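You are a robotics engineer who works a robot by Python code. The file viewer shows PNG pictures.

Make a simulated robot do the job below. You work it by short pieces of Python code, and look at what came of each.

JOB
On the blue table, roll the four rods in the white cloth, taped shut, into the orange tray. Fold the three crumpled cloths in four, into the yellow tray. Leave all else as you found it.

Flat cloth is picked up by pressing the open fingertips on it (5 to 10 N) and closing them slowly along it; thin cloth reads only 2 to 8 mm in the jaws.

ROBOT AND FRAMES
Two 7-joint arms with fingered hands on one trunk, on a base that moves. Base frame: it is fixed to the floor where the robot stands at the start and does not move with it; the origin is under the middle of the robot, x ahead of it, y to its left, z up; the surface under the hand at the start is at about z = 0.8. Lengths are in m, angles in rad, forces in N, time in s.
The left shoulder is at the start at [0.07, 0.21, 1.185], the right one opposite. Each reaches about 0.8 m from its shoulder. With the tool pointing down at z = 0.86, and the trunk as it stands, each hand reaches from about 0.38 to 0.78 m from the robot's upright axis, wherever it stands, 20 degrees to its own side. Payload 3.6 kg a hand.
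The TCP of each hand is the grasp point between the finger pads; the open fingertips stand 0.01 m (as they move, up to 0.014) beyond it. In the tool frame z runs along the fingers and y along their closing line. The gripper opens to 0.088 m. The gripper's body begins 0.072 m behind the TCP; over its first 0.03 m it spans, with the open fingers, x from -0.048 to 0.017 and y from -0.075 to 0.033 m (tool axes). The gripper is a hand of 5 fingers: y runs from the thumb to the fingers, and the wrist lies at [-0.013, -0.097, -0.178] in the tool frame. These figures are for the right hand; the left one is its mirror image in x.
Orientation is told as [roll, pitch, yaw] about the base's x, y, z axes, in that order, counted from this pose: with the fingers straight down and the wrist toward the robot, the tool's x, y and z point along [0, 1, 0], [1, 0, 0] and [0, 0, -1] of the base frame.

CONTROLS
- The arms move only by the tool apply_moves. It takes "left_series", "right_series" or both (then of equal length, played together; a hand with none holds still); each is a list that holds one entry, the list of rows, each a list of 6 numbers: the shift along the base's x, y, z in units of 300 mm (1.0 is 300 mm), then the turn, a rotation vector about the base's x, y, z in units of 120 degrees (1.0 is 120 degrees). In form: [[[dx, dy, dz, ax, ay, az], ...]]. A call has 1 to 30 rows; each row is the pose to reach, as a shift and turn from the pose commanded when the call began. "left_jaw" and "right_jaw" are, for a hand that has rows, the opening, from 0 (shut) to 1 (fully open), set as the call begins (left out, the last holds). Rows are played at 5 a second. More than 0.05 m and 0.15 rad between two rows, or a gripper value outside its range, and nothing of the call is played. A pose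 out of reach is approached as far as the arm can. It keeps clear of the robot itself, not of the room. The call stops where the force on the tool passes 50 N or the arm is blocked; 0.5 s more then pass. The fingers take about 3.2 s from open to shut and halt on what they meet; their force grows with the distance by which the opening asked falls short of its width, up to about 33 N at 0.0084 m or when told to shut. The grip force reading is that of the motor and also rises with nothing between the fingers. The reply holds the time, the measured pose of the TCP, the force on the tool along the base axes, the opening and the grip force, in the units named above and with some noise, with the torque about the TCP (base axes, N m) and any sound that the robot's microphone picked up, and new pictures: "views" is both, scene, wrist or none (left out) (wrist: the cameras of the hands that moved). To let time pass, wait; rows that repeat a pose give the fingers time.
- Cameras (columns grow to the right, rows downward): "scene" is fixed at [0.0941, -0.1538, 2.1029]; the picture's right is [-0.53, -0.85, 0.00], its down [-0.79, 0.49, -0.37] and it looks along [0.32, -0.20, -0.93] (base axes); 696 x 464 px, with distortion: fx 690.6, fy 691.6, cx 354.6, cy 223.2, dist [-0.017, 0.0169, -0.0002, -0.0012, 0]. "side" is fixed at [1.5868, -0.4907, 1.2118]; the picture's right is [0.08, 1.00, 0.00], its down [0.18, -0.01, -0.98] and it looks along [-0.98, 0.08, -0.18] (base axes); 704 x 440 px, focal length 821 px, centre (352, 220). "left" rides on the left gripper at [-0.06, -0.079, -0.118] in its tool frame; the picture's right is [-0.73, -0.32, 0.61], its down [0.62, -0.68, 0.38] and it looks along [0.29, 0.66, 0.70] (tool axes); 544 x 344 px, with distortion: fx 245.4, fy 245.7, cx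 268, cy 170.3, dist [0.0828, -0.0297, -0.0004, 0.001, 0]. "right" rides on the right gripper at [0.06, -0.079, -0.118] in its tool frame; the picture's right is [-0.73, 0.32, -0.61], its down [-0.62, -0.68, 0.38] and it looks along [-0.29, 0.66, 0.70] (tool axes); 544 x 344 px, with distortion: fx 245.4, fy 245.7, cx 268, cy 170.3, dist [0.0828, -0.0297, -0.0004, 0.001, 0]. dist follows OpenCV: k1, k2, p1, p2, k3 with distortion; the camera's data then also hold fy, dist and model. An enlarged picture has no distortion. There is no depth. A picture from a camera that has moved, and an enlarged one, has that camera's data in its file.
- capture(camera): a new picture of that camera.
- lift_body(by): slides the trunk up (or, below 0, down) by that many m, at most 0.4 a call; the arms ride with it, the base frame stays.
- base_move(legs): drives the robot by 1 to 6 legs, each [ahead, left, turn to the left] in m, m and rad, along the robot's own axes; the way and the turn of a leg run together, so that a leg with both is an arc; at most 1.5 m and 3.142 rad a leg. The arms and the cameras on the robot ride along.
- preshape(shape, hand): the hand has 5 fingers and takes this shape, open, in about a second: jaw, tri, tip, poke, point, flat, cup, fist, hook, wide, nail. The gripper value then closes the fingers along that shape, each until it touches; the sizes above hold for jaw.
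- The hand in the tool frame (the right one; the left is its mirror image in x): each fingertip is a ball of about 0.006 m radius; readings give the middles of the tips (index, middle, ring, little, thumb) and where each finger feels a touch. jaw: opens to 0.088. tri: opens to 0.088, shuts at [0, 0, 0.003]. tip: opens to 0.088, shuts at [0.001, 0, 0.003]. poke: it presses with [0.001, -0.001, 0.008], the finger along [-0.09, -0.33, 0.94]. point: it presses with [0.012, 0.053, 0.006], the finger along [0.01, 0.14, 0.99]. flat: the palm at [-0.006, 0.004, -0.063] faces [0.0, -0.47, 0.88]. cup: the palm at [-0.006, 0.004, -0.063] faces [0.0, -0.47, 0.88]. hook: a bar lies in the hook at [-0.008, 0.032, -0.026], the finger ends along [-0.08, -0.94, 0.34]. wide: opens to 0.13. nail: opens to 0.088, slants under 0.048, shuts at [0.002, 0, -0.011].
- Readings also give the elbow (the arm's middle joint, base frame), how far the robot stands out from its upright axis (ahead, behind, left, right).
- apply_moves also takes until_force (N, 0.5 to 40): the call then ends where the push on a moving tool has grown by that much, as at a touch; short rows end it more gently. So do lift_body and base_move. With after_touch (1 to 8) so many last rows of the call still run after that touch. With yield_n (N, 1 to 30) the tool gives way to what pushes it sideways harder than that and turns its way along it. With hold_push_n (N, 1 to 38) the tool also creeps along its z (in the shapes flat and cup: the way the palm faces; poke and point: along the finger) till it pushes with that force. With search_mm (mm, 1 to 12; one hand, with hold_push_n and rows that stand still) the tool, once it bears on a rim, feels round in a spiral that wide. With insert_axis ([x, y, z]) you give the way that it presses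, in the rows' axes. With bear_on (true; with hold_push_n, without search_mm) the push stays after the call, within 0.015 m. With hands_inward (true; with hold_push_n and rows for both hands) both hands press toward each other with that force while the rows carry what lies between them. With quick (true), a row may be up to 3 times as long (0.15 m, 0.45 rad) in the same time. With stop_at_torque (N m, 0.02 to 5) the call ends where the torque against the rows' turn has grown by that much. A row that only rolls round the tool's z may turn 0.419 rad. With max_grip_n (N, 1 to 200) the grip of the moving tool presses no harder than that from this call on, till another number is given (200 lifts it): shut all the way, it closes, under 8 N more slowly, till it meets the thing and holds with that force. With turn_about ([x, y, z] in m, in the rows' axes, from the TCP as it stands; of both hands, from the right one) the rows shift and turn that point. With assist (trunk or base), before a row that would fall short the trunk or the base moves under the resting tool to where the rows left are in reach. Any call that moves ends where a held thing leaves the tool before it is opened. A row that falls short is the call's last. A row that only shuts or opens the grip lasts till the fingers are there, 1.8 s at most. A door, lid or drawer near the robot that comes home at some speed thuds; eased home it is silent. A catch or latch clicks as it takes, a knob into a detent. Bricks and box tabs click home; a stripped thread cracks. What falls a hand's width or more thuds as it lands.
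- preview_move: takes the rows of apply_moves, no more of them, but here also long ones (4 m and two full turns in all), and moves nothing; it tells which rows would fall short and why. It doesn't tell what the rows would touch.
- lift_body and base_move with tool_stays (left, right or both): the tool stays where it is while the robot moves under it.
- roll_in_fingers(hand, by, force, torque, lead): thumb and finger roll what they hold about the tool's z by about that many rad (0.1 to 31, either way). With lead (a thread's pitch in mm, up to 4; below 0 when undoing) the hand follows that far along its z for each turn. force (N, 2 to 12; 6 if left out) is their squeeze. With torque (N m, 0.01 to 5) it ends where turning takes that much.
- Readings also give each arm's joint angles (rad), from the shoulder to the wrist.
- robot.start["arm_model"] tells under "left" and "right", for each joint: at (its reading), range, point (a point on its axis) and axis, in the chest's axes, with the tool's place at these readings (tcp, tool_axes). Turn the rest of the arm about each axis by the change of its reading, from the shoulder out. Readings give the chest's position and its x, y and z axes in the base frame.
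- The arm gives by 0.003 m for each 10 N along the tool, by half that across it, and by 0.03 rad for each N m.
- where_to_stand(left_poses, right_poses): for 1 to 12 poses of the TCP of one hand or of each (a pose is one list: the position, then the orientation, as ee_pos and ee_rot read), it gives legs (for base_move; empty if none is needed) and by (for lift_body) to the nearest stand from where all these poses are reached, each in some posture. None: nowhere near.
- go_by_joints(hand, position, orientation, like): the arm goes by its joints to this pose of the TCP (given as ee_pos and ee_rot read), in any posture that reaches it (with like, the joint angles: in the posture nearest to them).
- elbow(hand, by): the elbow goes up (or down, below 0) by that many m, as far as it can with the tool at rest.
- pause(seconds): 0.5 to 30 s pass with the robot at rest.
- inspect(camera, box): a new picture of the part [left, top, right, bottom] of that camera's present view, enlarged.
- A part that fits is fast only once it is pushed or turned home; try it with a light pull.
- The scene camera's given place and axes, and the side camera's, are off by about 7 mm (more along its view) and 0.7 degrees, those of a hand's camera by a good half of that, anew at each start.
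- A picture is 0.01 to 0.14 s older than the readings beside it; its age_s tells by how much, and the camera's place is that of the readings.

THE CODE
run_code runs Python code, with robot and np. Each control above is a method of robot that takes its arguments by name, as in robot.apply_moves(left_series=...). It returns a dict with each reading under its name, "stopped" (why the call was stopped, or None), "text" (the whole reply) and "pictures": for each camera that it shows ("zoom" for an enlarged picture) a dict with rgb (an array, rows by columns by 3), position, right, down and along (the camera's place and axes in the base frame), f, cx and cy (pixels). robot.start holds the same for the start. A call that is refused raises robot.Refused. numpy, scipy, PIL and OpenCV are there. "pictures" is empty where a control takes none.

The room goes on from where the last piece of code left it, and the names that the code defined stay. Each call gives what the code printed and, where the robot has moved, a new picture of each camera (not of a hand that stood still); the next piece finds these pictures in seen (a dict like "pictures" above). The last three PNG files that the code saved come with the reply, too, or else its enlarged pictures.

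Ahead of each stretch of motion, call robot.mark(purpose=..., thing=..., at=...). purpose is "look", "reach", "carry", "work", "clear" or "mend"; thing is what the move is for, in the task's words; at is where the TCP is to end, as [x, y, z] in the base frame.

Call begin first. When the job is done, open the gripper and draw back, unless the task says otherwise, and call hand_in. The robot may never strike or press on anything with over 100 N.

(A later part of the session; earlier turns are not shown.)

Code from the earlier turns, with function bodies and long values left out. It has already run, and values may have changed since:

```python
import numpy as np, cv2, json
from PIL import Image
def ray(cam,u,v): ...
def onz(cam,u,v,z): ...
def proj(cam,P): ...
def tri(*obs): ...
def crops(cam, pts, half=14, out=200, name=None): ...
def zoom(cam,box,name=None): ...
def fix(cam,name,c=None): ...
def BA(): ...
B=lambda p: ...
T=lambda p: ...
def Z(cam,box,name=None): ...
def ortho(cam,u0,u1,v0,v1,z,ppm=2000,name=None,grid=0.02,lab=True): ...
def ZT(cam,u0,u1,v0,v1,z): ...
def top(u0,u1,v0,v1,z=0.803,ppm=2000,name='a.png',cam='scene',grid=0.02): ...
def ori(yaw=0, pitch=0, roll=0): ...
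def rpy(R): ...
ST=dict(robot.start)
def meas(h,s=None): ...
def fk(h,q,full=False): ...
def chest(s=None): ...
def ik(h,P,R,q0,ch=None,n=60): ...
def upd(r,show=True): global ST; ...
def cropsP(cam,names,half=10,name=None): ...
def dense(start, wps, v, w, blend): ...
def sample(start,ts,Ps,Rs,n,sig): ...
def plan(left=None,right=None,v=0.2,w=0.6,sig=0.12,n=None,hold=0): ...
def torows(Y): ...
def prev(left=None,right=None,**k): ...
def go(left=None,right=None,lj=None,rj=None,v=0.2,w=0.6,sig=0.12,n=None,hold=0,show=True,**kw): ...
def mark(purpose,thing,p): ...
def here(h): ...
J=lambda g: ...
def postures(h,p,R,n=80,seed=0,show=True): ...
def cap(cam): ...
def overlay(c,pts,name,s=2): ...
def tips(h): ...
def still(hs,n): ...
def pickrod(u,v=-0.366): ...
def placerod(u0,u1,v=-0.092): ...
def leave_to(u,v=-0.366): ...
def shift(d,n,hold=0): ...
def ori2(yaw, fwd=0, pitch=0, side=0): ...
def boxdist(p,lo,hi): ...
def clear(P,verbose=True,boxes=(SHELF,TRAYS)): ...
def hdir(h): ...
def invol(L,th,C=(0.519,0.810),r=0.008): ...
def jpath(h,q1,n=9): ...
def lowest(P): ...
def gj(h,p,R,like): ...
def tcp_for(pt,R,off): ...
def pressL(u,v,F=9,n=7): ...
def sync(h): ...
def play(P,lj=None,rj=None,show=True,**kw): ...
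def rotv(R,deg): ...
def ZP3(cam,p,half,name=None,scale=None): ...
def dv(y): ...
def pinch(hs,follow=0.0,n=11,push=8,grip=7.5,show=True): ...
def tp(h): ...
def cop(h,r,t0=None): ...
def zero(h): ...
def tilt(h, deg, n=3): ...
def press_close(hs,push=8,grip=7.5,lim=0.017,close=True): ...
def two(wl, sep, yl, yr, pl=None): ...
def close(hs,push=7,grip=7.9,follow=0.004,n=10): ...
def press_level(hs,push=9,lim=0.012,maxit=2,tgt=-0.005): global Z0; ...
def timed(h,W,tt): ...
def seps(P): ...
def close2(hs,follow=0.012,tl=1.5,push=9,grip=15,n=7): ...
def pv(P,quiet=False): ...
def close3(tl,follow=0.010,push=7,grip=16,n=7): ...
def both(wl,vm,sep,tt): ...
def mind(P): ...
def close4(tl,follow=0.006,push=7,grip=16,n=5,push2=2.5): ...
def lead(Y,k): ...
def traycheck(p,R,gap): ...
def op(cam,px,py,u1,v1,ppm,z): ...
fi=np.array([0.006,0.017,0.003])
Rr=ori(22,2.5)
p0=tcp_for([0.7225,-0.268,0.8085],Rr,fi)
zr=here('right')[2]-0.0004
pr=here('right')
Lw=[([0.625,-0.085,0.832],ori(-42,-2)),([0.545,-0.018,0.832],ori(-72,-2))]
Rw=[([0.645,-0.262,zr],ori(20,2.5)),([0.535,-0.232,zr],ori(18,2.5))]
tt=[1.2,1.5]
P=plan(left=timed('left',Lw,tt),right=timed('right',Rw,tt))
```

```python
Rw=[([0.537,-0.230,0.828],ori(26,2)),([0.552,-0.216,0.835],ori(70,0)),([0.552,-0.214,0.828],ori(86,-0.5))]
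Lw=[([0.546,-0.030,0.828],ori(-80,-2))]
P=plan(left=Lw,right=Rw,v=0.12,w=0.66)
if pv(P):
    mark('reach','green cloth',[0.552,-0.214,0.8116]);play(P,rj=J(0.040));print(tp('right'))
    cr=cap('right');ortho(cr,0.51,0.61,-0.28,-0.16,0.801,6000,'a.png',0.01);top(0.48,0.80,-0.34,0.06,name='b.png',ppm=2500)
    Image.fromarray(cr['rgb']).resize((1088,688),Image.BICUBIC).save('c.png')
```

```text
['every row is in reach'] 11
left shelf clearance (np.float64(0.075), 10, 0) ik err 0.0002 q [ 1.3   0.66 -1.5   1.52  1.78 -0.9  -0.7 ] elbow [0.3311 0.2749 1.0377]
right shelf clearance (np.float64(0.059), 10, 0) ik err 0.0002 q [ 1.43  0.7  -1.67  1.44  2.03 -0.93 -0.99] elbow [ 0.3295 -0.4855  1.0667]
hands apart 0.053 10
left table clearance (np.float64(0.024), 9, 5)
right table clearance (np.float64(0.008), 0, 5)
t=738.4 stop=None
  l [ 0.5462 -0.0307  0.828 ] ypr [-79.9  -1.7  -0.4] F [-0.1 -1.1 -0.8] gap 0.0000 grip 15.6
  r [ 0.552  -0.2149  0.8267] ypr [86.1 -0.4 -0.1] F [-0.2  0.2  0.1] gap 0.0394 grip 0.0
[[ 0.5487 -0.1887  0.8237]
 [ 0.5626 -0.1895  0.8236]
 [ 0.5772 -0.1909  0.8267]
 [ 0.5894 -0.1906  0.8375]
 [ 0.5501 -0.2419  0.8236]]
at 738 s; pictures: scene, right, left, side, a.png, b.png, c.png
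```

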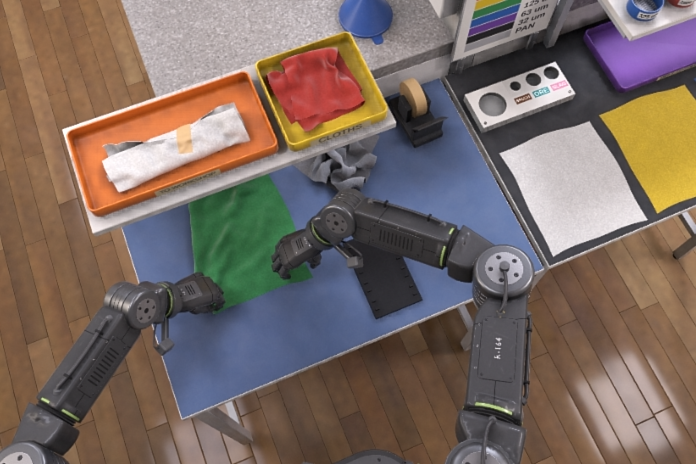

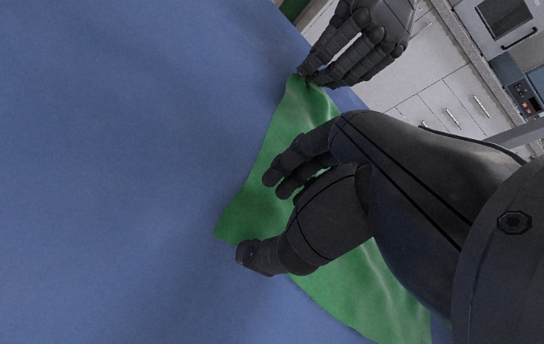

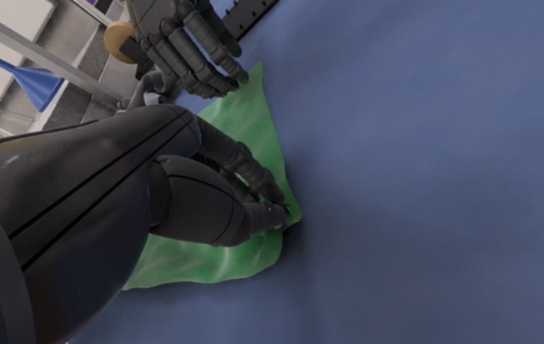

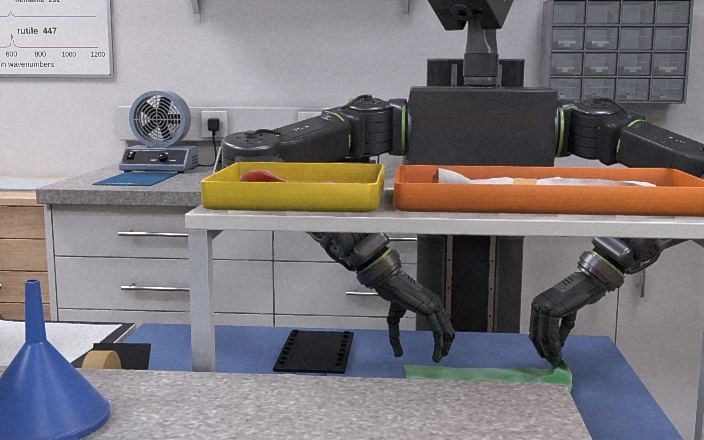

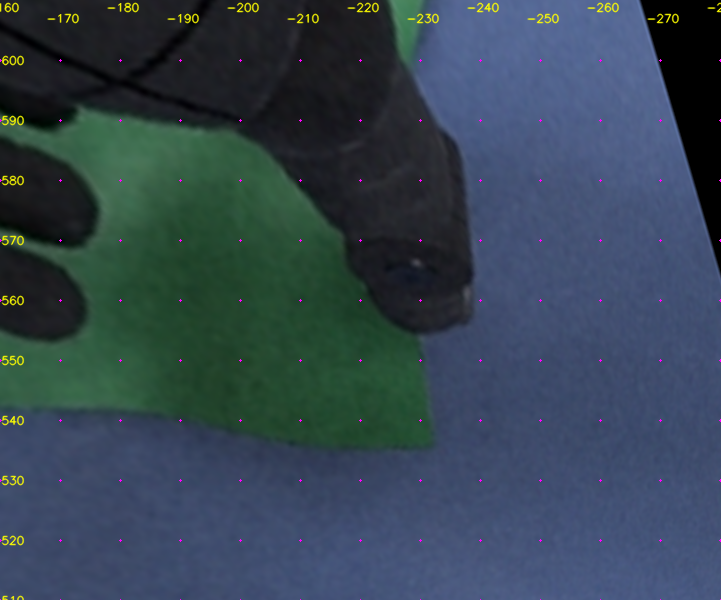

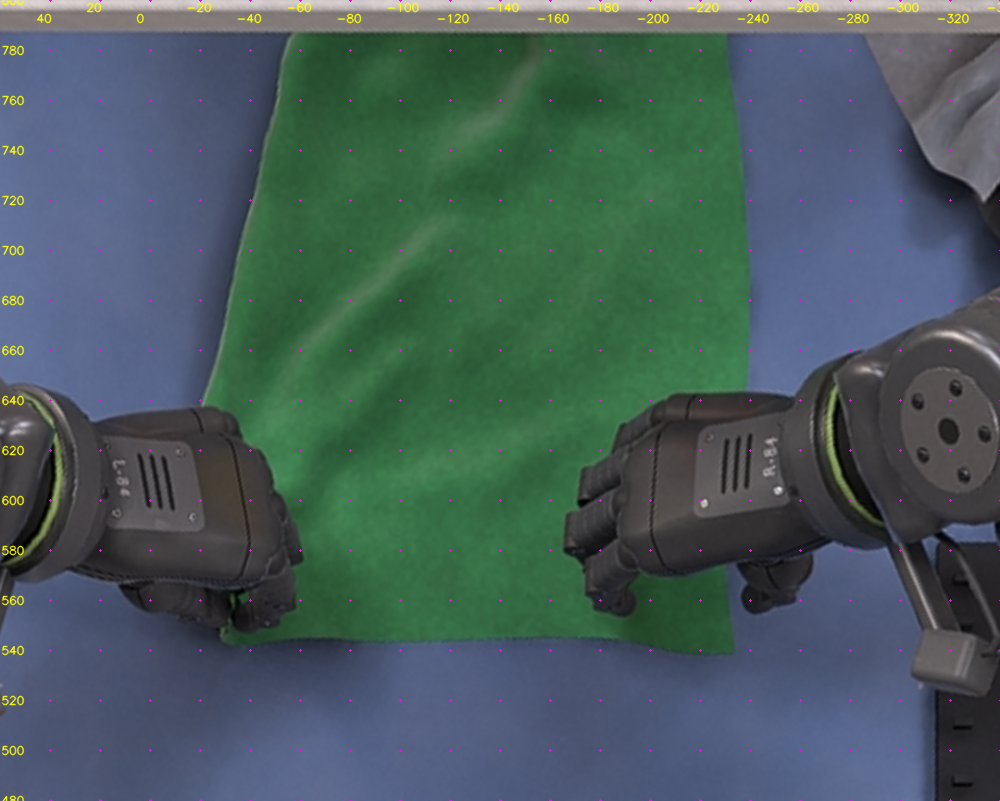

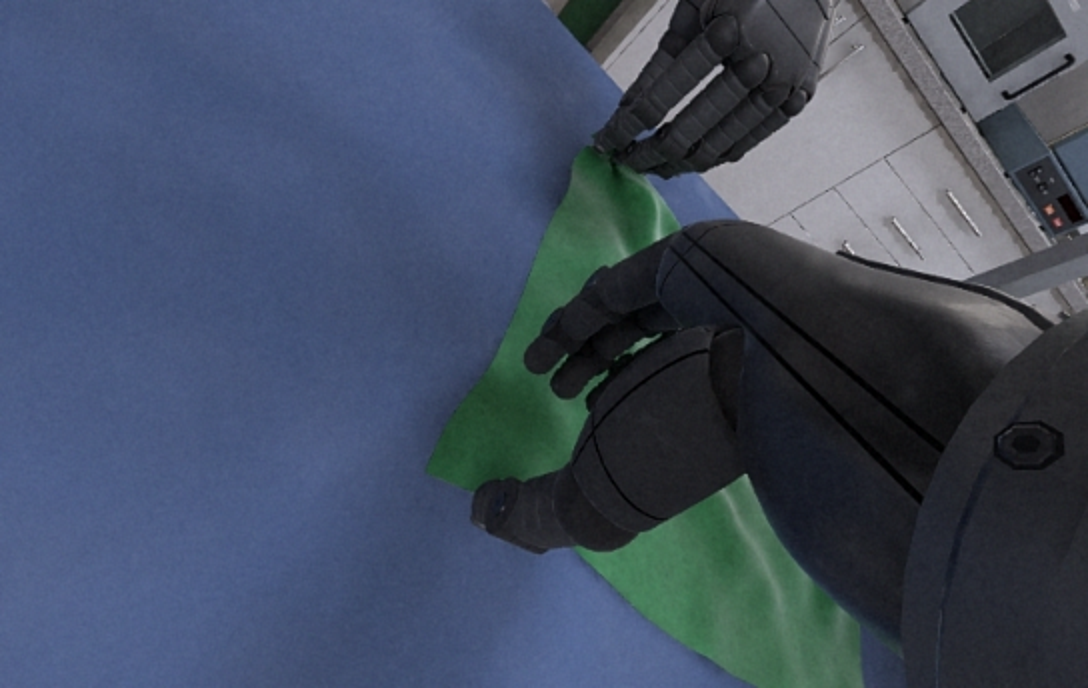

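```python
pB=np.array([0.5485,-0.197,0.8116])
go(right=[(pB+[0,0,0.009],ori(82,-0.5)),(pB,ori(82,-0.5))],v=0.07,sig=0.08,show=False)
r=press_level(['right'],push=7,lim=0.015,maxit=1,tgt=-0.004);print(tp('right'))
mark('work','green cloth',pB)
r=close4({'right':(0,0.4)},follow=0.005,push=6,n=6);print(ST['right_fingertips'])
ZP3('right',pB,0.04,'a.png');ZP3('left',pB,0.04,'b.png');
```

```text
cop {'right': (array([-0.0044, -0.0148]), np.float64(-7.6))} [None]
[[ 0.5469 -0.1696  0.8073]
 [ 0.5615 -0.1722  0.8078]
 [ 0.5752 -0.1737  0.8103]
 [ 0.5873 -0.1743  0.8211]
 [ 0.5446 -0.2228  0.8072]]
   ['stopped in row 2 (right hand): the held thing left the tool; the commanded pose is now the measured one']
{'right': ([[0.0032, 0.0036], [-0.0032, 0.0031], [-0.0042, 0.0025]], 0.1)}
{'right': ([[0.0039, 0.004], [-0.0027, 0.003], [-0.0009, 0.0017]], 15.8)}
t=744.7 stop=None
  l [ 0.5458 -0.0308  0.8282] ypr [-79.9  -1.7  -0.4] F [-0.2 -0.8 -0.3] gap 0.0000 grip 16.0
  r [ 0.5486 -0.1952  0.8105] ypr [82.1 -0.4  0.1] F [-0.8 -0.4  1.8] gap 0.0000 grip 15.8
[[0.0073, 0.0039, 0.004], [-0.0082, -0.0027, 0.003], [-0.0231, -0.0015, 0.0003], [-0.0358, 0.0003, -0.0104], [0.0006, -0.0009, 0.0017]]
at 745 s; pictures: scene, right, side, a.png, b.png
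```

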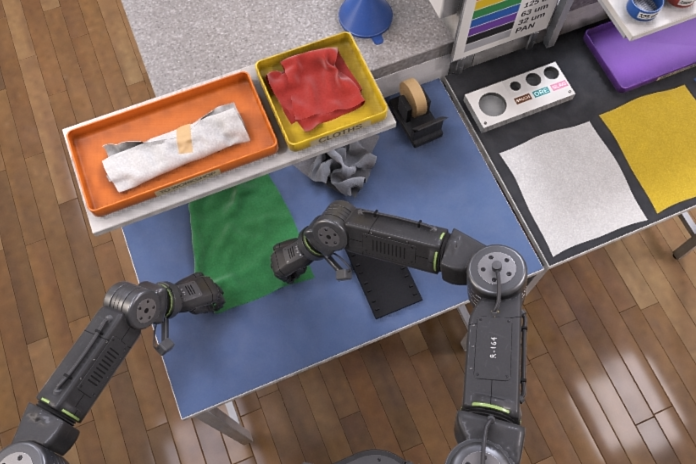

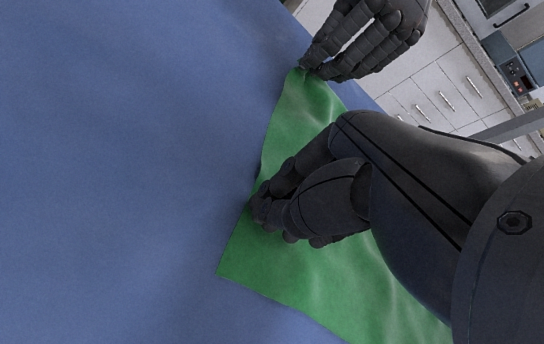

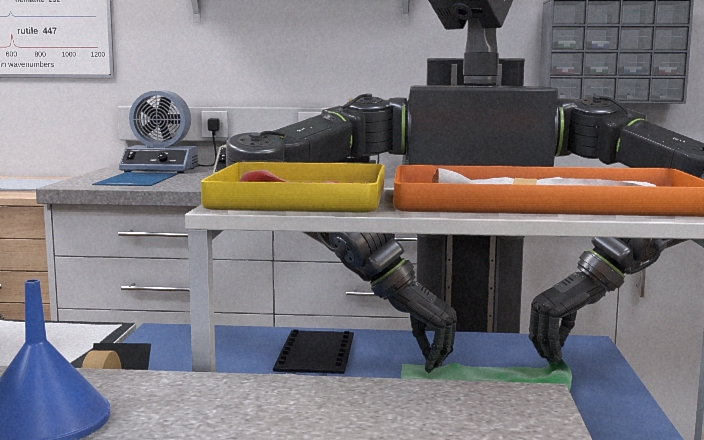

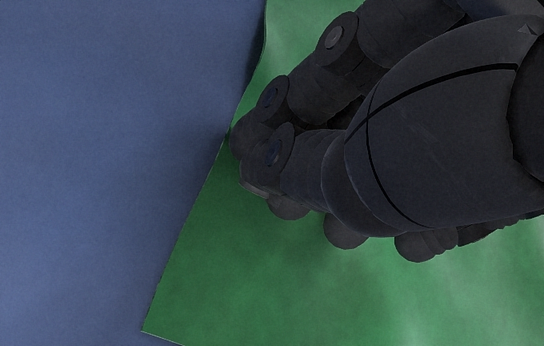

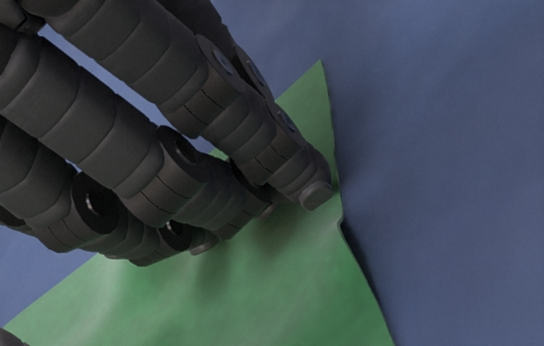

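```python
mark('mend','green cloth',[0.548,-0.208,0.8116])
P=plan(left=[([0.546,-0.058,0.826],ori(-82,-2))],right=[([0.5486,-0.197,0.822],ori(82,-0.5)),([0.547,-0.207,0.823],ori(82,-0.5))],v=0.05)
print(mind(P))
if pv(P):
    play(P,rj=J(0.034));print(tp('right'))
    cr=cap('right');ortho(cr,0.51,0.61,-0.28,-0.16,0.801,6000,'a.png',0.01);top(0.48,0.80,-0.34,0.06,name='b.png',ppm=2500)
```

```text
[0.097 0.091 0.086 0.084 0.083]
['every row is in reach'] 5
left shelf clearance (np.float64(0.073), 4, 0) ik err 0.0001 q [ 1.3   0.58 -1.5   1.48  1.77 -0.91 -0.7 ] elbow [0.3418 0.2544 1.035 ]
right shelf clearance (np.float64(0.071), 2, 0) ik err 0.0001 q [ 1.41  0.71 -1.66  1.49  1.95 -0.87 -0.86] elbow [ 0.3263 -0.4889  1.0635]
hands apart 0.018 4
left table clearance (np.float64(0.022), 4, 5)
right table clearance (np.float64(0.007), 0, 5)
t=746.9 stop=None
  l [ 0.5462 -0.0589  0.8258] ypr [-81.5  -1.7  -0.6] F [ 0.1  0.1 -0.3] gap 0.0000 grip 15.5
  r [ 0.5472 -0.207   0.8233] ypr [82.1 -0.4  0.1] F [-0.3  0.1  0.2] gap 0.0345 grip 0.0
[[ 0.5453 -0.1835  0.8197]
 [ 0.5594 -0.1849  0.8205]
 [ 0.5733 -0.1871  0.8226]
 [ 0.5867 -0.1871  0.8336]
 [ 0.5445 -0.2307  0.8209]]
at 747 s; pictures: scene, right, left, side, a.png, b.png
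```

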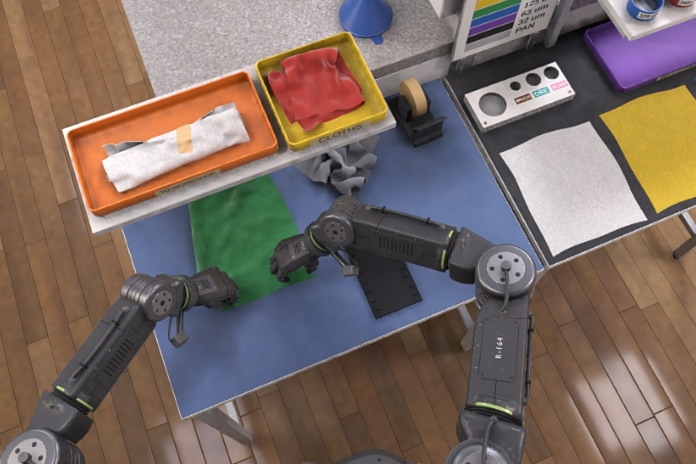

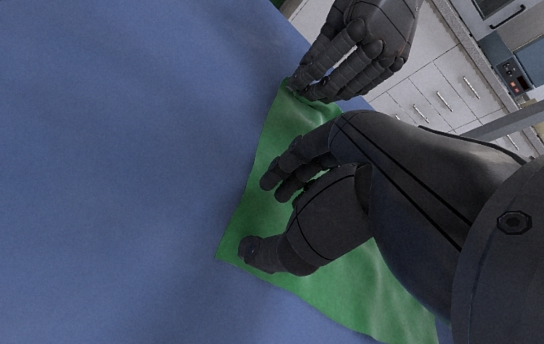

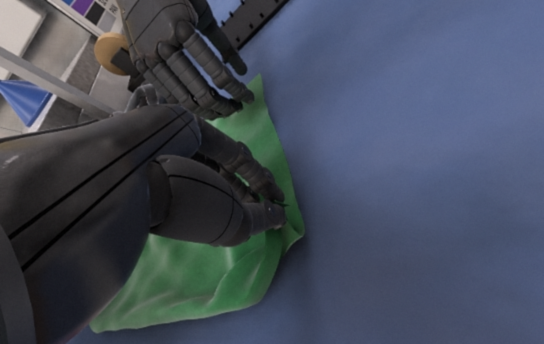

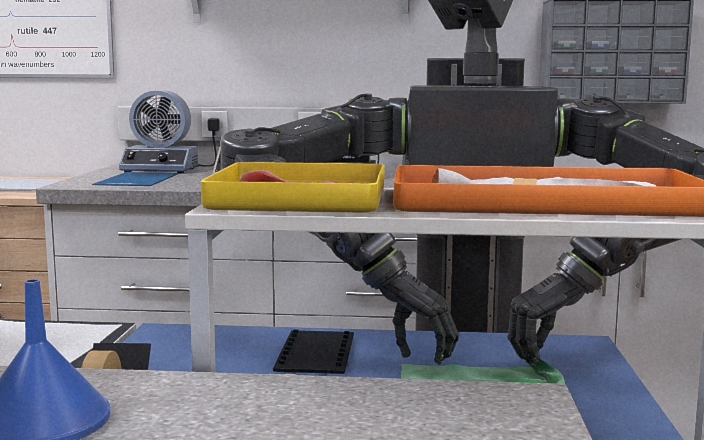

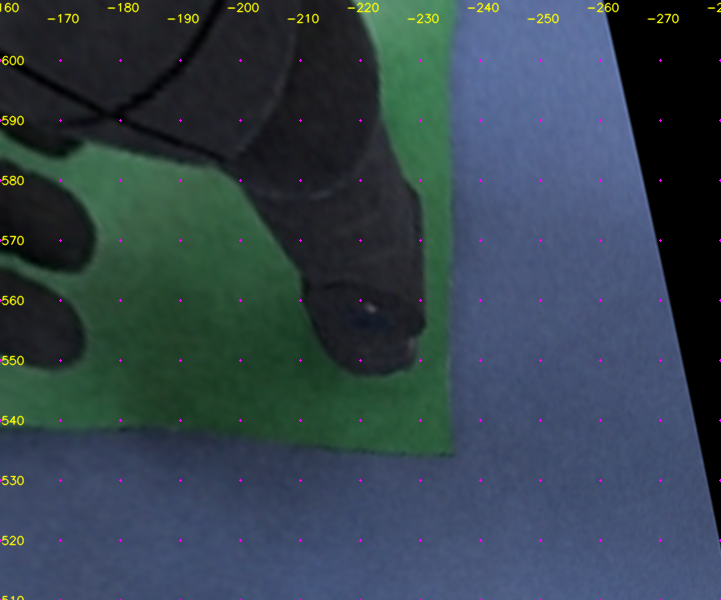

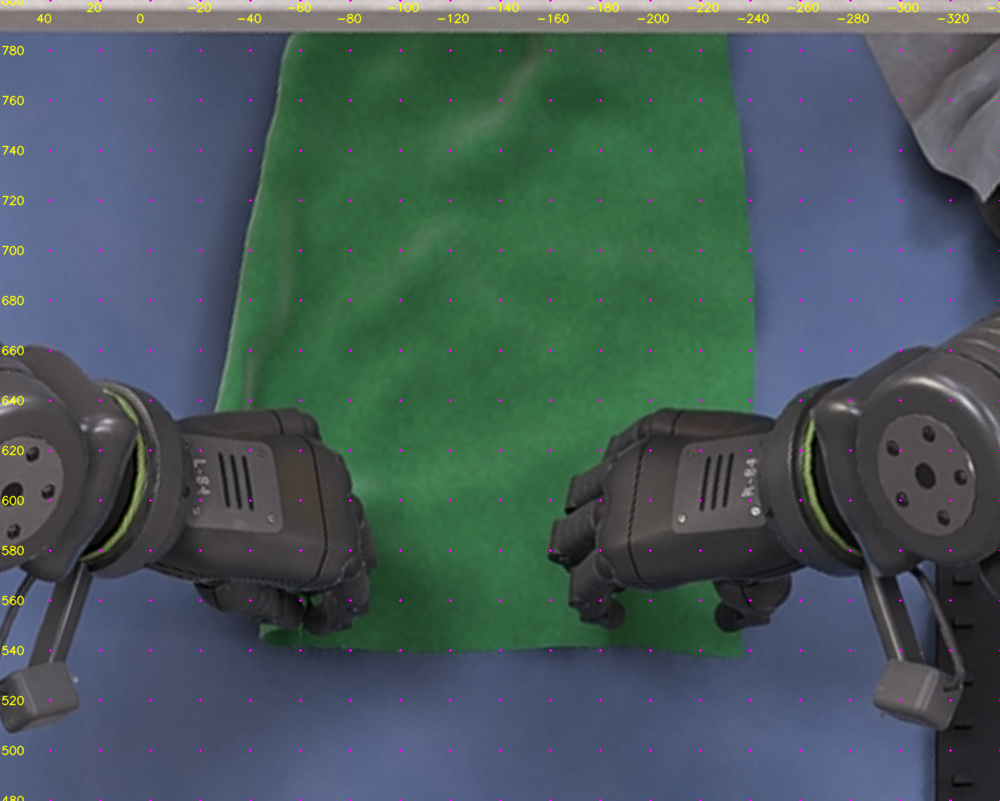

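```python
def gather(hs,g0,push=6.5,grip=16,steps=(0.024,0.013),keep=1.0,tl=0.0):
    g=g0
    for g2 in steps:
        P={}
        for h in hs:
            Y=shift(-hdir(h)*(g-g2)/2*keep,2);Y[:,3:]=tilt(h,tl,2)[:,3:];P[h]=Y
        r=play(P,hold_push_n=push,show=False,**{('lj' if h=='left' else 'rj'):J(g2) for h in hs});g=g2
        print({h:(tp(h)[[0,1,4]].tolist(),cop(h,r,Z0[h])[0].tolist()) for h in hs})
    return r
def finish(hs,g=0.013,push=4,grip=16,keep=0.7):
    r=play({h:shift(-hdir(h)*g/2*keep,2,1) for h in hs},hold_push_n=push,max_grip_n=grip,**{('lj' if h=='left' else 'rj'):0 for h in hs})
    for h in hs: print(h,ST[h+'_fingertips'])
    return r
pB=np.array([0.547,-0.204,0.8116])
go(right=[(pB,ori(82,0.3))],v=0.05,sig=0.08,show=False)
r=press_level(['right'],push=7,lim=0.012,maxit=1,tgt=0.002);print(tp('right'))
mark('work','green cloth',pB+[0,-0.016,0])
gather(['right'],0.0345)
ZP3('right',pB,0.04,'a.png');ZP3('left',pB,0.04,'b.png');
```

```text
cop {'right': (array([0.0067, 0.0321]), np.float64(-7.0))} [None]
cop {'right': (array([0.001 , 0.0026]), np.float64(-9.6))} [None]
[[ 0.5455 -0.1805  0.8065]
 [ 0.5589 -0.1821  0.8081]
 [ 0.573  -0.1843  0.81  ]
 [ 0.5864 -0.1842  0.8211]
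 [ 0.5436 -0.2267  0.807 ]]
   ['stopped in row 2 (right hand): the held thing left the tool; the commanded pose is now the measured one']
{'right': ([[0.5432, -0.1897, 0.8074], [0.5573, -0.1925, 0.8074], [0.5445, -0.2243, 0.808]], [-0.0002, 0.0181])}
   ['stopped in row 2 (right hand): the held thing left the tool; the commanded pose is now the measured one']
{'right': ([[0.5413, -0.1997, 0.8069], [0.5558, -0.2015, 0.8077], [0.5439, -0.2225, 0.8078]], [0.0008, 0.0192])}
at 752 s; pictures: scene, right, side, a.png, b.png
```

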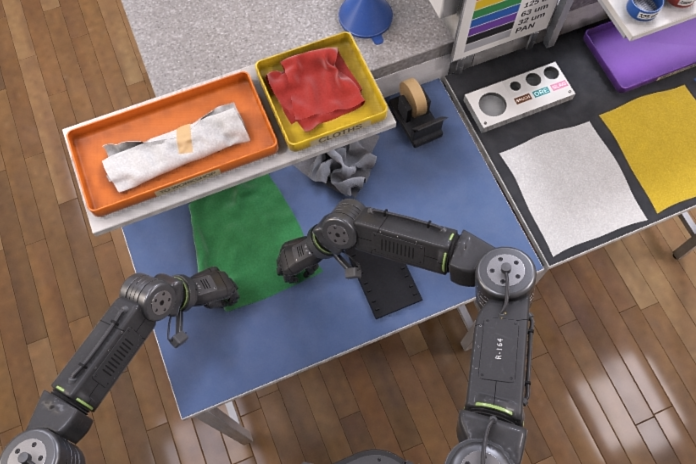

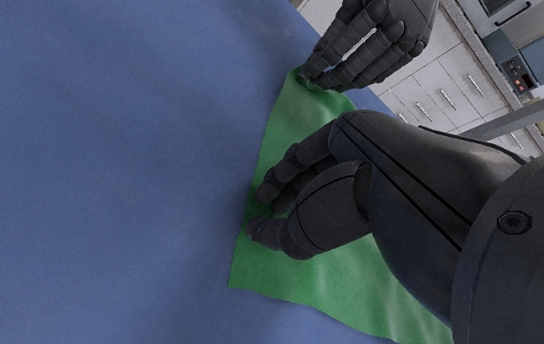

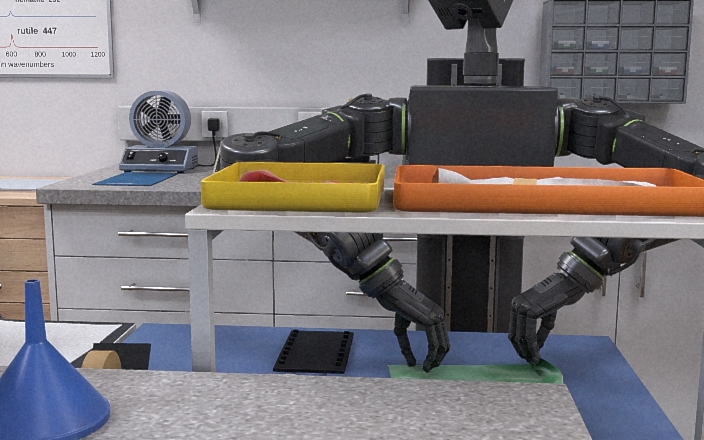

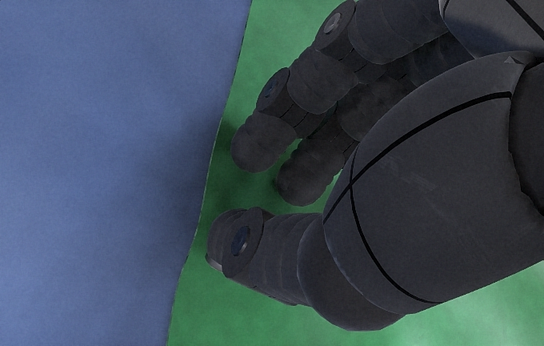

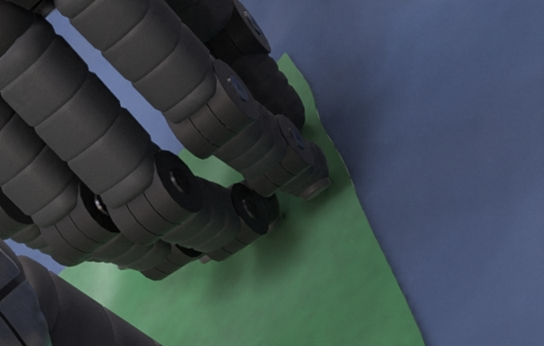

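```python
mark('mend','green cloth',[0.547,-0.223,0.8116])
p=here('right')
P=plan(left=[([0.546,-0.080,0.826],ori(-82,-2))],right=[(p+[0,0,0.011],ori(82,-1)),([0.547,-0.222,0.822],ori(82,-1))],v=0.05)
print(mind(P))
if pv(P):
    play(P,rj=J(0.034));print(tp('right'))
    cr=cap('right');ortho(cr,0.51,0.61,-0.29,-0.17,0.801,6000,'a.png',0.01)
```

```text
[0.081 0.075 0.071 0.069 0.069]
['every row is in reach'] 5
left shelf clearance (np.float64(0.073), 4, 0) ik err 0.0001 q [ 1.3   0.53 -1.5   1.46  1.74 -0.9  -0.65] elbow [0.3493 0.2396 1.0334]
right shelf clearance (np.float64(0.073), 4, 0) ik err 0.0001 q [ 1.38  0.75 -1.63  1.49  1.96 -0.89 -0.9 ] elbow [ 0.319  -0.4975  1.0593]
hands apart 0.012 4
left table clearance (np.float64(0.022), 0, 5)
right table clearance (np.float64(0.006), 0, 5)
t=753.6 stop=None
  l [ 0.546  -0.0802  0.8267] ypr [-82.   -1.6  -0.6] F [-0.3  0.2  0. ] gap 0.0000 grip 15.4
  r [ 0.5472 -0.2218  0.8218] ypr [82.2 -0.5 -0.1] F [-0.5  0.5 -0.2] gap 0.0355 grip 0.1
[[ 0.5457 -0.1981  0.8192]
 [ 0.5595 -0.1999  0.8187]
 [ 0.5734 -0.2023  0.8216]
 [ 0.5861 -0.202   0.8317]
 [ 0.5438 -0.2458  0.8192]]
at 754 s; pictures: scene, right, left, side, a.png
```

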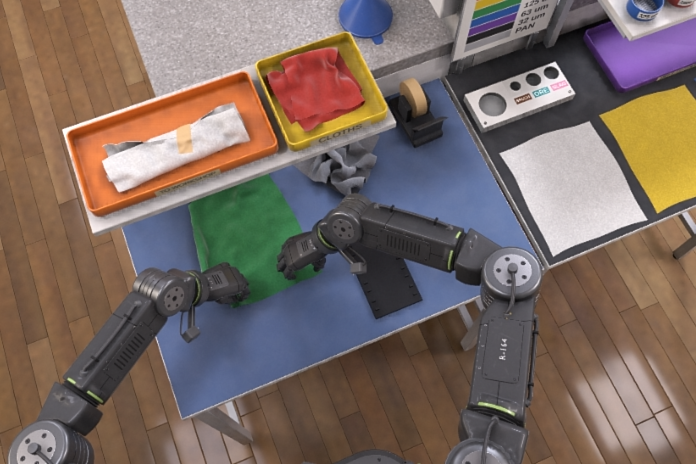

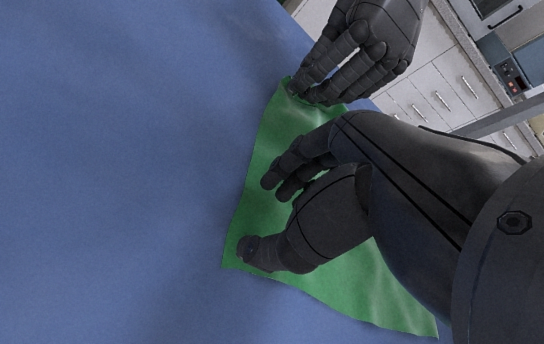

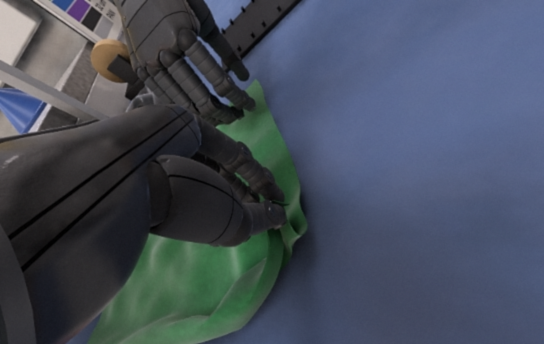

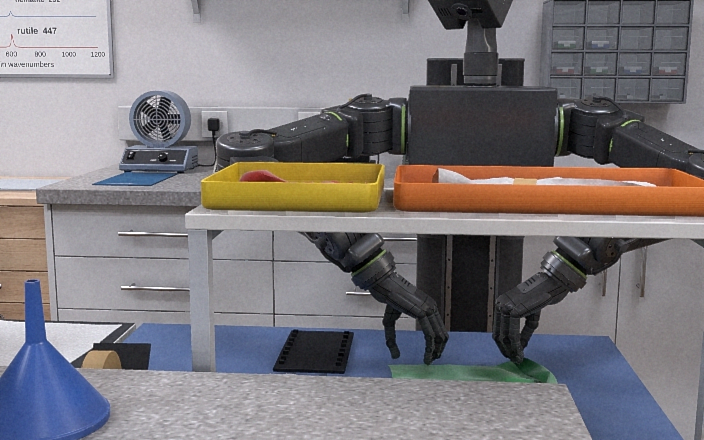

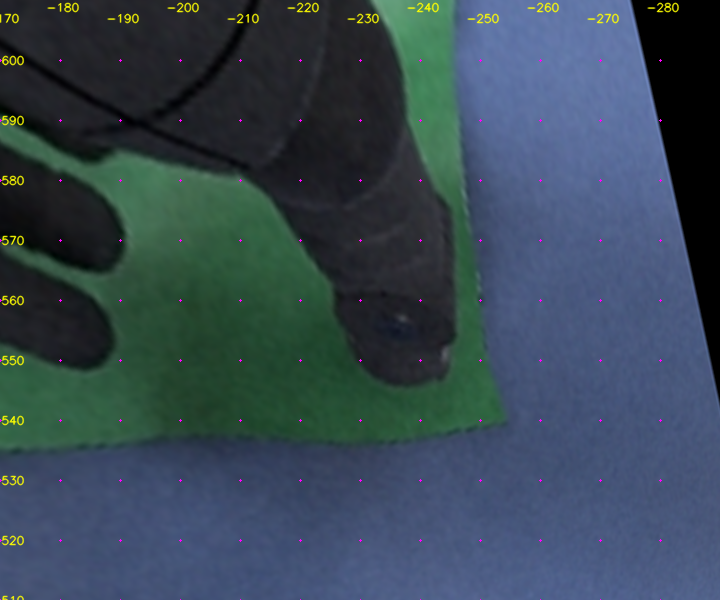

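```python
def gather(hs,g0,push=6.5,steps=(0.027,0.020,0.013),keep=1.0,ff=0.6,tgt=-0.006):
    g=g0;c={h:tgt for h in hs}
    for g2 in steps:
        P={}
        for h in hs:
            Y=shift(-hdir(h)*(g-g2)/2*keep,2);Y[:,3:]=tilt(h,ff+np.clip((c[h]-tgt)/0.025,-0.8,1.0),2)[:,3:];P[h]=Y
        r=play(P,hold_push_n=push,show=False,**{('lj' if h=='left' else 'rj'):J(g2) for h in hs});g=g2
        c={h:cop(h,r,Z0[h])[0][1] for h in hs}
        print({h:(tp(h)[[0,1,4]].tolist(),c[h]) for h in hs})
    return r
pB=np.array([0.548,-0.2205,0.8116])
go(right=[(pB,ori(86,-0.8))],v=0.05,sig=0.08,show=False)
r=press_level(['right'],push=7,lim=0.012,maxit=1,tgt=-0.008);print(tp('right'))
mark('work','green cloth',pB+[0,-0.016,0])
gather(['right'],0.0355)
ZP3('right',pB,0.04,'a.png');ZP3('left',pB,0.04,'b.png');
```

```text
cop {'right': (array([0.0104, 0.0251]), np.float64(-5.6))} [None]
cop {'right': (array([ 0.0039, -0.0027]), np.float64(-7.0))} [None]
[[ 0.544  -0.1984  0.807 ]
 [ 0.5583 -0.1987  0.8072]
 [ 0.5724 -0.2058  0.8099]
 [ 0.5843 -0.2057  0.8201]
 [ 0.5479 -0.2338  0.8081]]
{'right': ([[0.5443, -0.2012, 0.8069], [0.558, -0.2023, 0.8078], [0.5473, -0.2353, 0.8079]], np.float64(-0.0101))}
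   ['stopped in row 2 (right hand): the held thing left the tool; the commanded pose is now the measured one']
{'right': ([[0.5428, -0.2089, 0.8066], [0.5569, -0.211, 0.808], [0.5463, -0.2392, 0.8089]], np.float64(0.011))}
   ['stopped in row 2 (right hand): the held thing left the tool; the commanded pose is now the measured one']
{'right': ([[0.5428, -0.2148, 0.8076], [0.5559, -0.2176, 0.8073], [0.5455, -0.238, 0.8094]], np.float64(0.0027))}
at 760 s; pictures: scene, right, side, a.png, b.png
```

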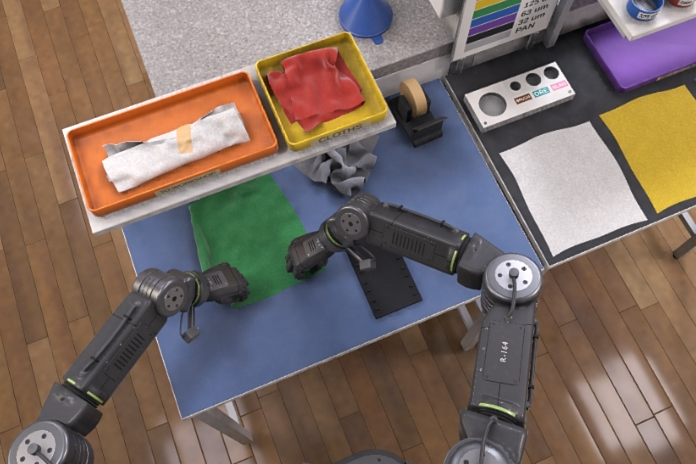

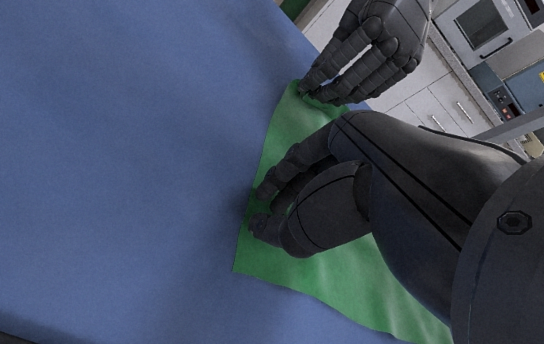

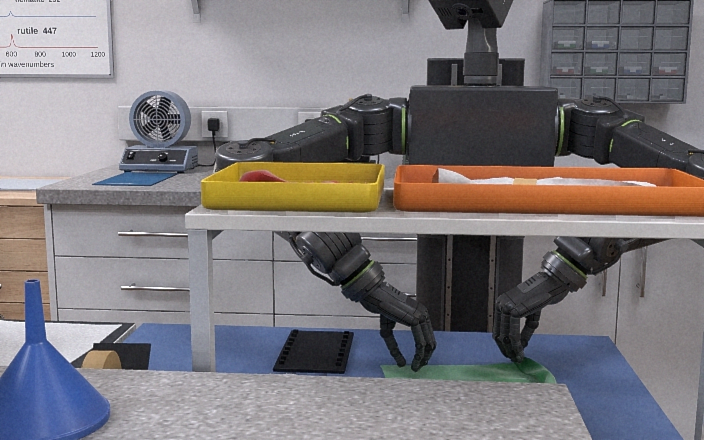

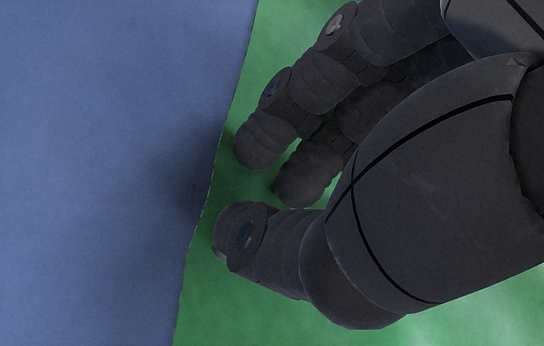

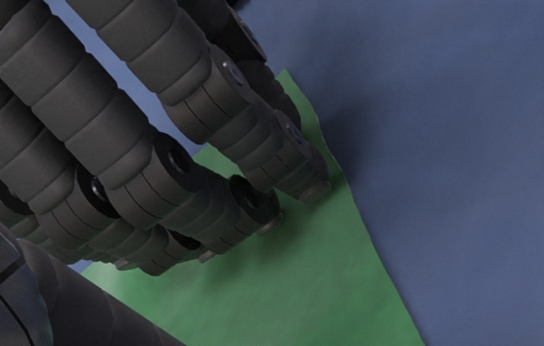

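```python
mark('mend','green cloth',[0.547,-0.225,0.8116])
p=here('right')
P=plan(left=[([0.546,-0.088,0.826],ori(-82,-2))],right=[(p+[0,0,0.011],ori(86,-1)),([0.548,-0.224,0.822],ori(86,-0.5))],v=0.04)
print(mind(P))
pv(P)
if min(mind(P))>0.03:
    play(P,rj=J(0.052));print(tp('right'),ST['right_fingertips'])
    cr=cap('right');ortho(cr,0.51,0.61,-0.29,-0.17,0.801,6000,'a.png',0.01)
```

```text
[0.075 0.071 0.064 0.061]
['every row is in reach'] 4
left shelf clearance (np.float64(0.073), 3, 0) ik err 0.0 q [ 1.3   0.5  -1.5   1.45  1.73 -0.9  -0.64] elbow [0.3515 0.2337 1.0323]
right shelf clearance (np.float64(0.065), 3, 0) ik err 0.0002 q [ 1.36  0.73 -1.59  1.45  1.98 -0.96 -0.99] elbow [ 0.3217 -0.4922  1.0553]
hands apart 0.004 3
left table clearance (np.float64(0.022), 0, 5)
right table clearance (np.float64(0.008), 0, 5)
t=761.3 stop=None
  l [ 0.546  -0.0881  0.8267] ypr [-82.   -1.7  -0.6] F [-0.9  0.1  0.2] gap 0.0000 grip 16.0
  r [ 0.548  -0.2252  0.8218] ypr [85.9 -0.6  0.3] F [-0.3 -0.  -0.6] gap 0.0519 grip 0.0
[[ 0.5452 -0.1926  0.8188]
 [ 0.5593 -0.1934  0.8188]
 [ 0.5724 -0.1945  0.8214]
 [ 0.5857 -0.1933  0.8324]
 [ 0.5458 -0.2583  0.8189]] [[0.0051, 0.0323, 0.0033], [-0.0091, 0.0325, 0.0033], [-0.0222, 0.0324, 0.0006], [-0.0353, 0.0346, -0.0104], [-0.0002, -0.0332, 0.0026]]
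at 761 s; pictures: scene, right, left, side, a.png
```

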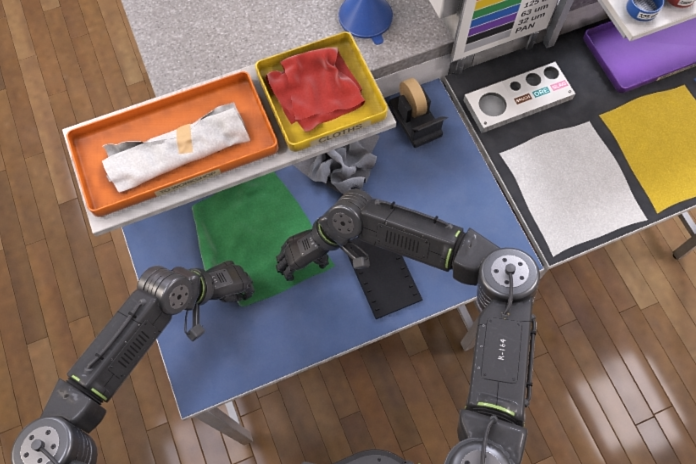

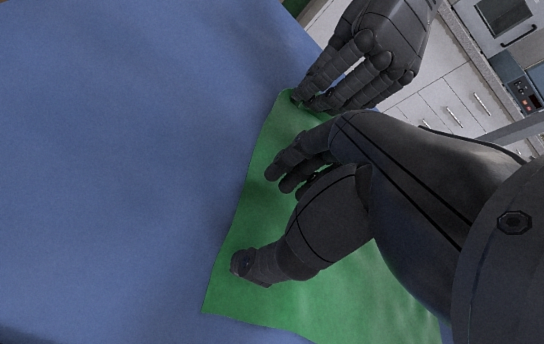

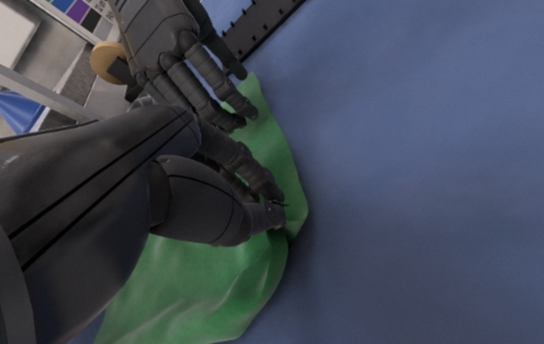

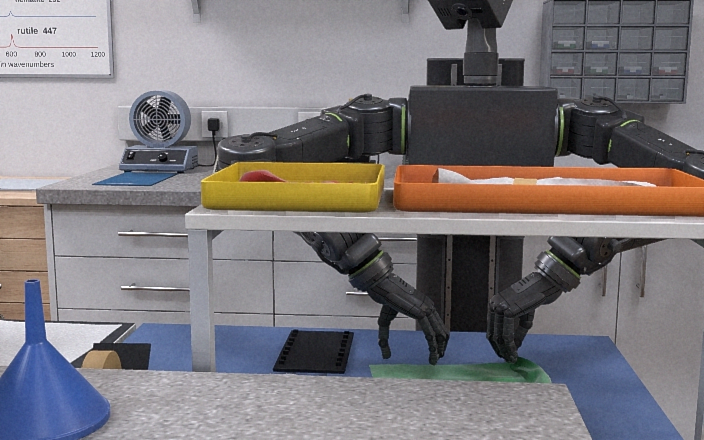

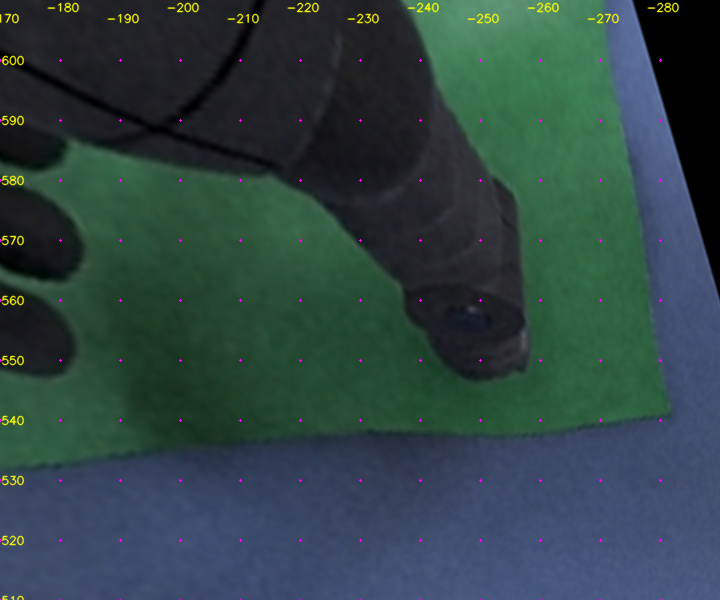

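```python
pB=np.array([0.549,-0.2405,0.8116])
P=plan(left=[([0.546,-0.103,0.826],ori(-82,-2))],right=[(pB+[0,0,0.009],ori(91,-0.8)),(pB,ori(91,-0.8))],v=0.05,sig=0.08)
print(mind(P));pv(P)
if min(mind(P))>0.03:
    play(P,show=False)
    r=press_level(['right'],push=7,lim=0.014,maxit=1,tgt=-0.008);print(tp('right'))
    mark('work','green cloth',pB)
    r=play({'right':shift(hdir('right')*0.004,3)},rj=J(0.026),hold_push_n=7,show=False);print(tp('right'),cop('right',r,Z0['right']))
    ZP3('right',pB,0.04,'a.png');ZP3('left',pB,0.04,'b.png');
```

```text
[0.046 0.049 0.047 0.046]
['every row is in reach'] 4
left shelf clearance (np.float64(0.073), 3, 0) ik err 0.0001 q [ 1.3   0.47 -1.5   1.43  1.71 -0.89 -0.61] elbow [0.3564 0.223  1.032 ]
right shelf clearance (np.float64(0.059), 1, 0) ik err 0.0 q [ 1.33  0.73 -1.56  1.38  2.03 -1.03 -1.15] elbow [ 0.3208 -0.4924  1.0472]
hands apart 0.007 3
left table clearance (np.float64(0.022), 0, 5)
right table clearance (np.float64(0.007), 3, 5)
cop {'right': (array([-0.0011, -0.0097]), np.float64(-7.8))} [None]
[[ 0.5436 -0.2079  0.8071]
 [ 0.5581 -0.2085  0.8077]
 [ 0.5709 -0.2074  0.8098]
 [ 0.5853 -0.2049  0.8214]
 [ 0.5498 -0.2733  0.8072]]
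[[ 0.544  -0.2248  0.808 ]
 [ 0.5581 -0.221   0.8081]
 [ 0.5727 -0.2206  0.807 ]
 [ 0.5854 -0.2186  0.8199]
 [ 0.548  -0.2369  0.8112]] (array([0.008, 0.033]), array([-0.6,  1.5, -2.3]), array([-0.089,  0.013,  0.02 ]))
at 765 s; pictures: scene, right, left, side, a.png, b.png
```

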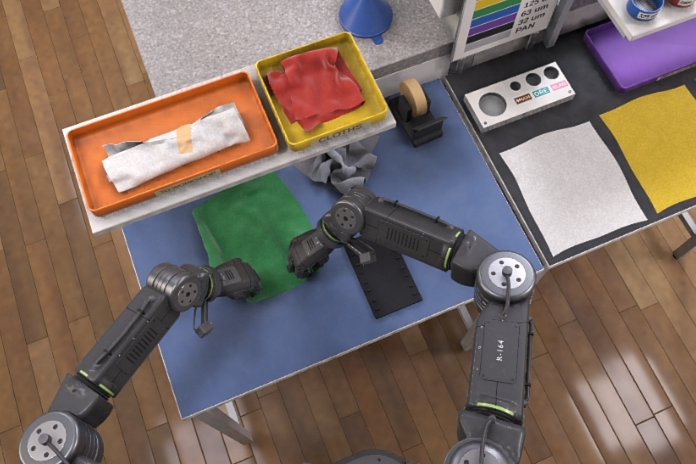

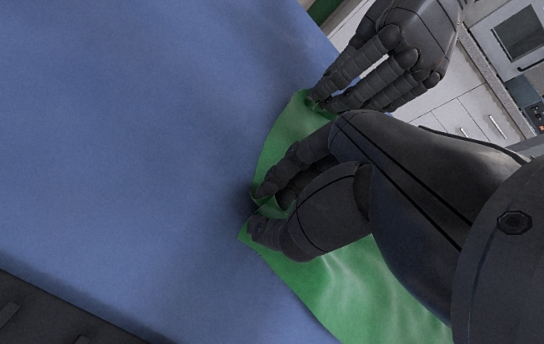

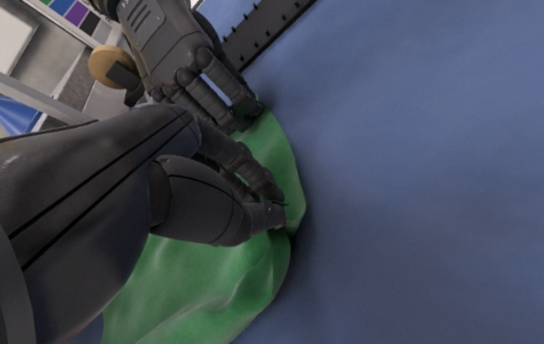

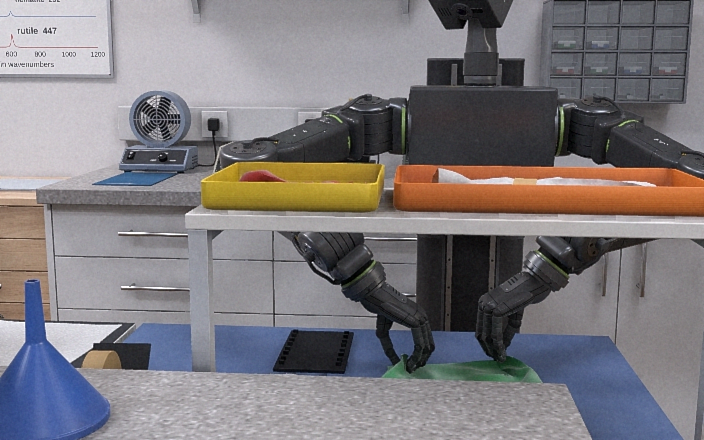

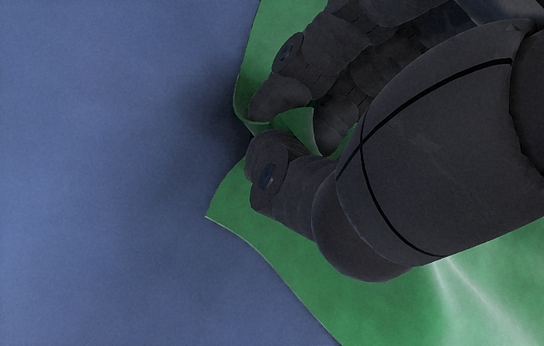

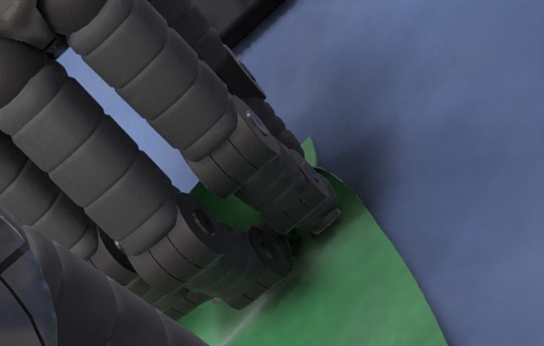

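```python
r=play(still(['right'],3),rj=0,hold_push_n=2.5,max_grip_n=16);print(ST['right_fingertips'])
p=here('right')
P=plan(left=[([0.546,-0.085,0.835],ori(-82,-2))],right=[(p+[0,0,0.024],ori(88,-1))],v=0.06)
play(P);print(ST['right_fingertips'],ST['left_fingertips'])
ZP3('right',here('right'),0.04,'a.png');ZP3('left',here('right')+[0,0.05,0],0.08,'b.png');top(0.48,0.80,-0.34,0.06,name='c.png',ppm=2500);
```

```text
t=768.1 stop=None
  l [ 0.5457 -0.1035  0.8267] ypr [-82.   -1.7  -0.6] F [-0.3 -0.6  0.2] gap 0.0000 grip 15.8
  r [ 0.5498 -0.2361  0.8122] ypr [90.8 -0.6 -0.1] F [1.7 0.3 2.4] gap 0.0000 grip 16.2
[[0.0054, 0.0085, 0.0037], [-0.0079, 0.0052, 0.0049], [-0.0231, -0.0016, -0.0008], [-0.0366, -0.0004, -0.0103], [0.0009, -0.0005, 0.0038]]
t=769.4 stop=None
  l [ 0.5461 -0.0853  0.8355] ypr [-82.   -1.7  -0.5] F [-0.4 -1.3  0.2] gap 0.0000 grip 16.0
  r [ 0.5493 -0.2366  0.835 ] ypr [87.9 -0.7  0.2] F [-0.7 -0.  -0.2] gap 0.0000 grip 16.1
[[0.006, 0.0088, 0.0032], [-0.0079, 0.0052, 0.0049], [-0.0231, -0.0016, -0.0008], [-0.0366, -0.0004, -0.0103], [0.0012, -0.0007, 0.003]] [[-0.0057, 0.0092, 0.0027], [0.0084, 0.0035, 0.0033], [0.0231, 0.0016, 0.0005], [0.0357, 0.0037, -0.0106], [-0.0009, -0.0023, 0.0025]]
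at 769 s; pictures: scene, right, left, side, a.png, b.png, c.png
```

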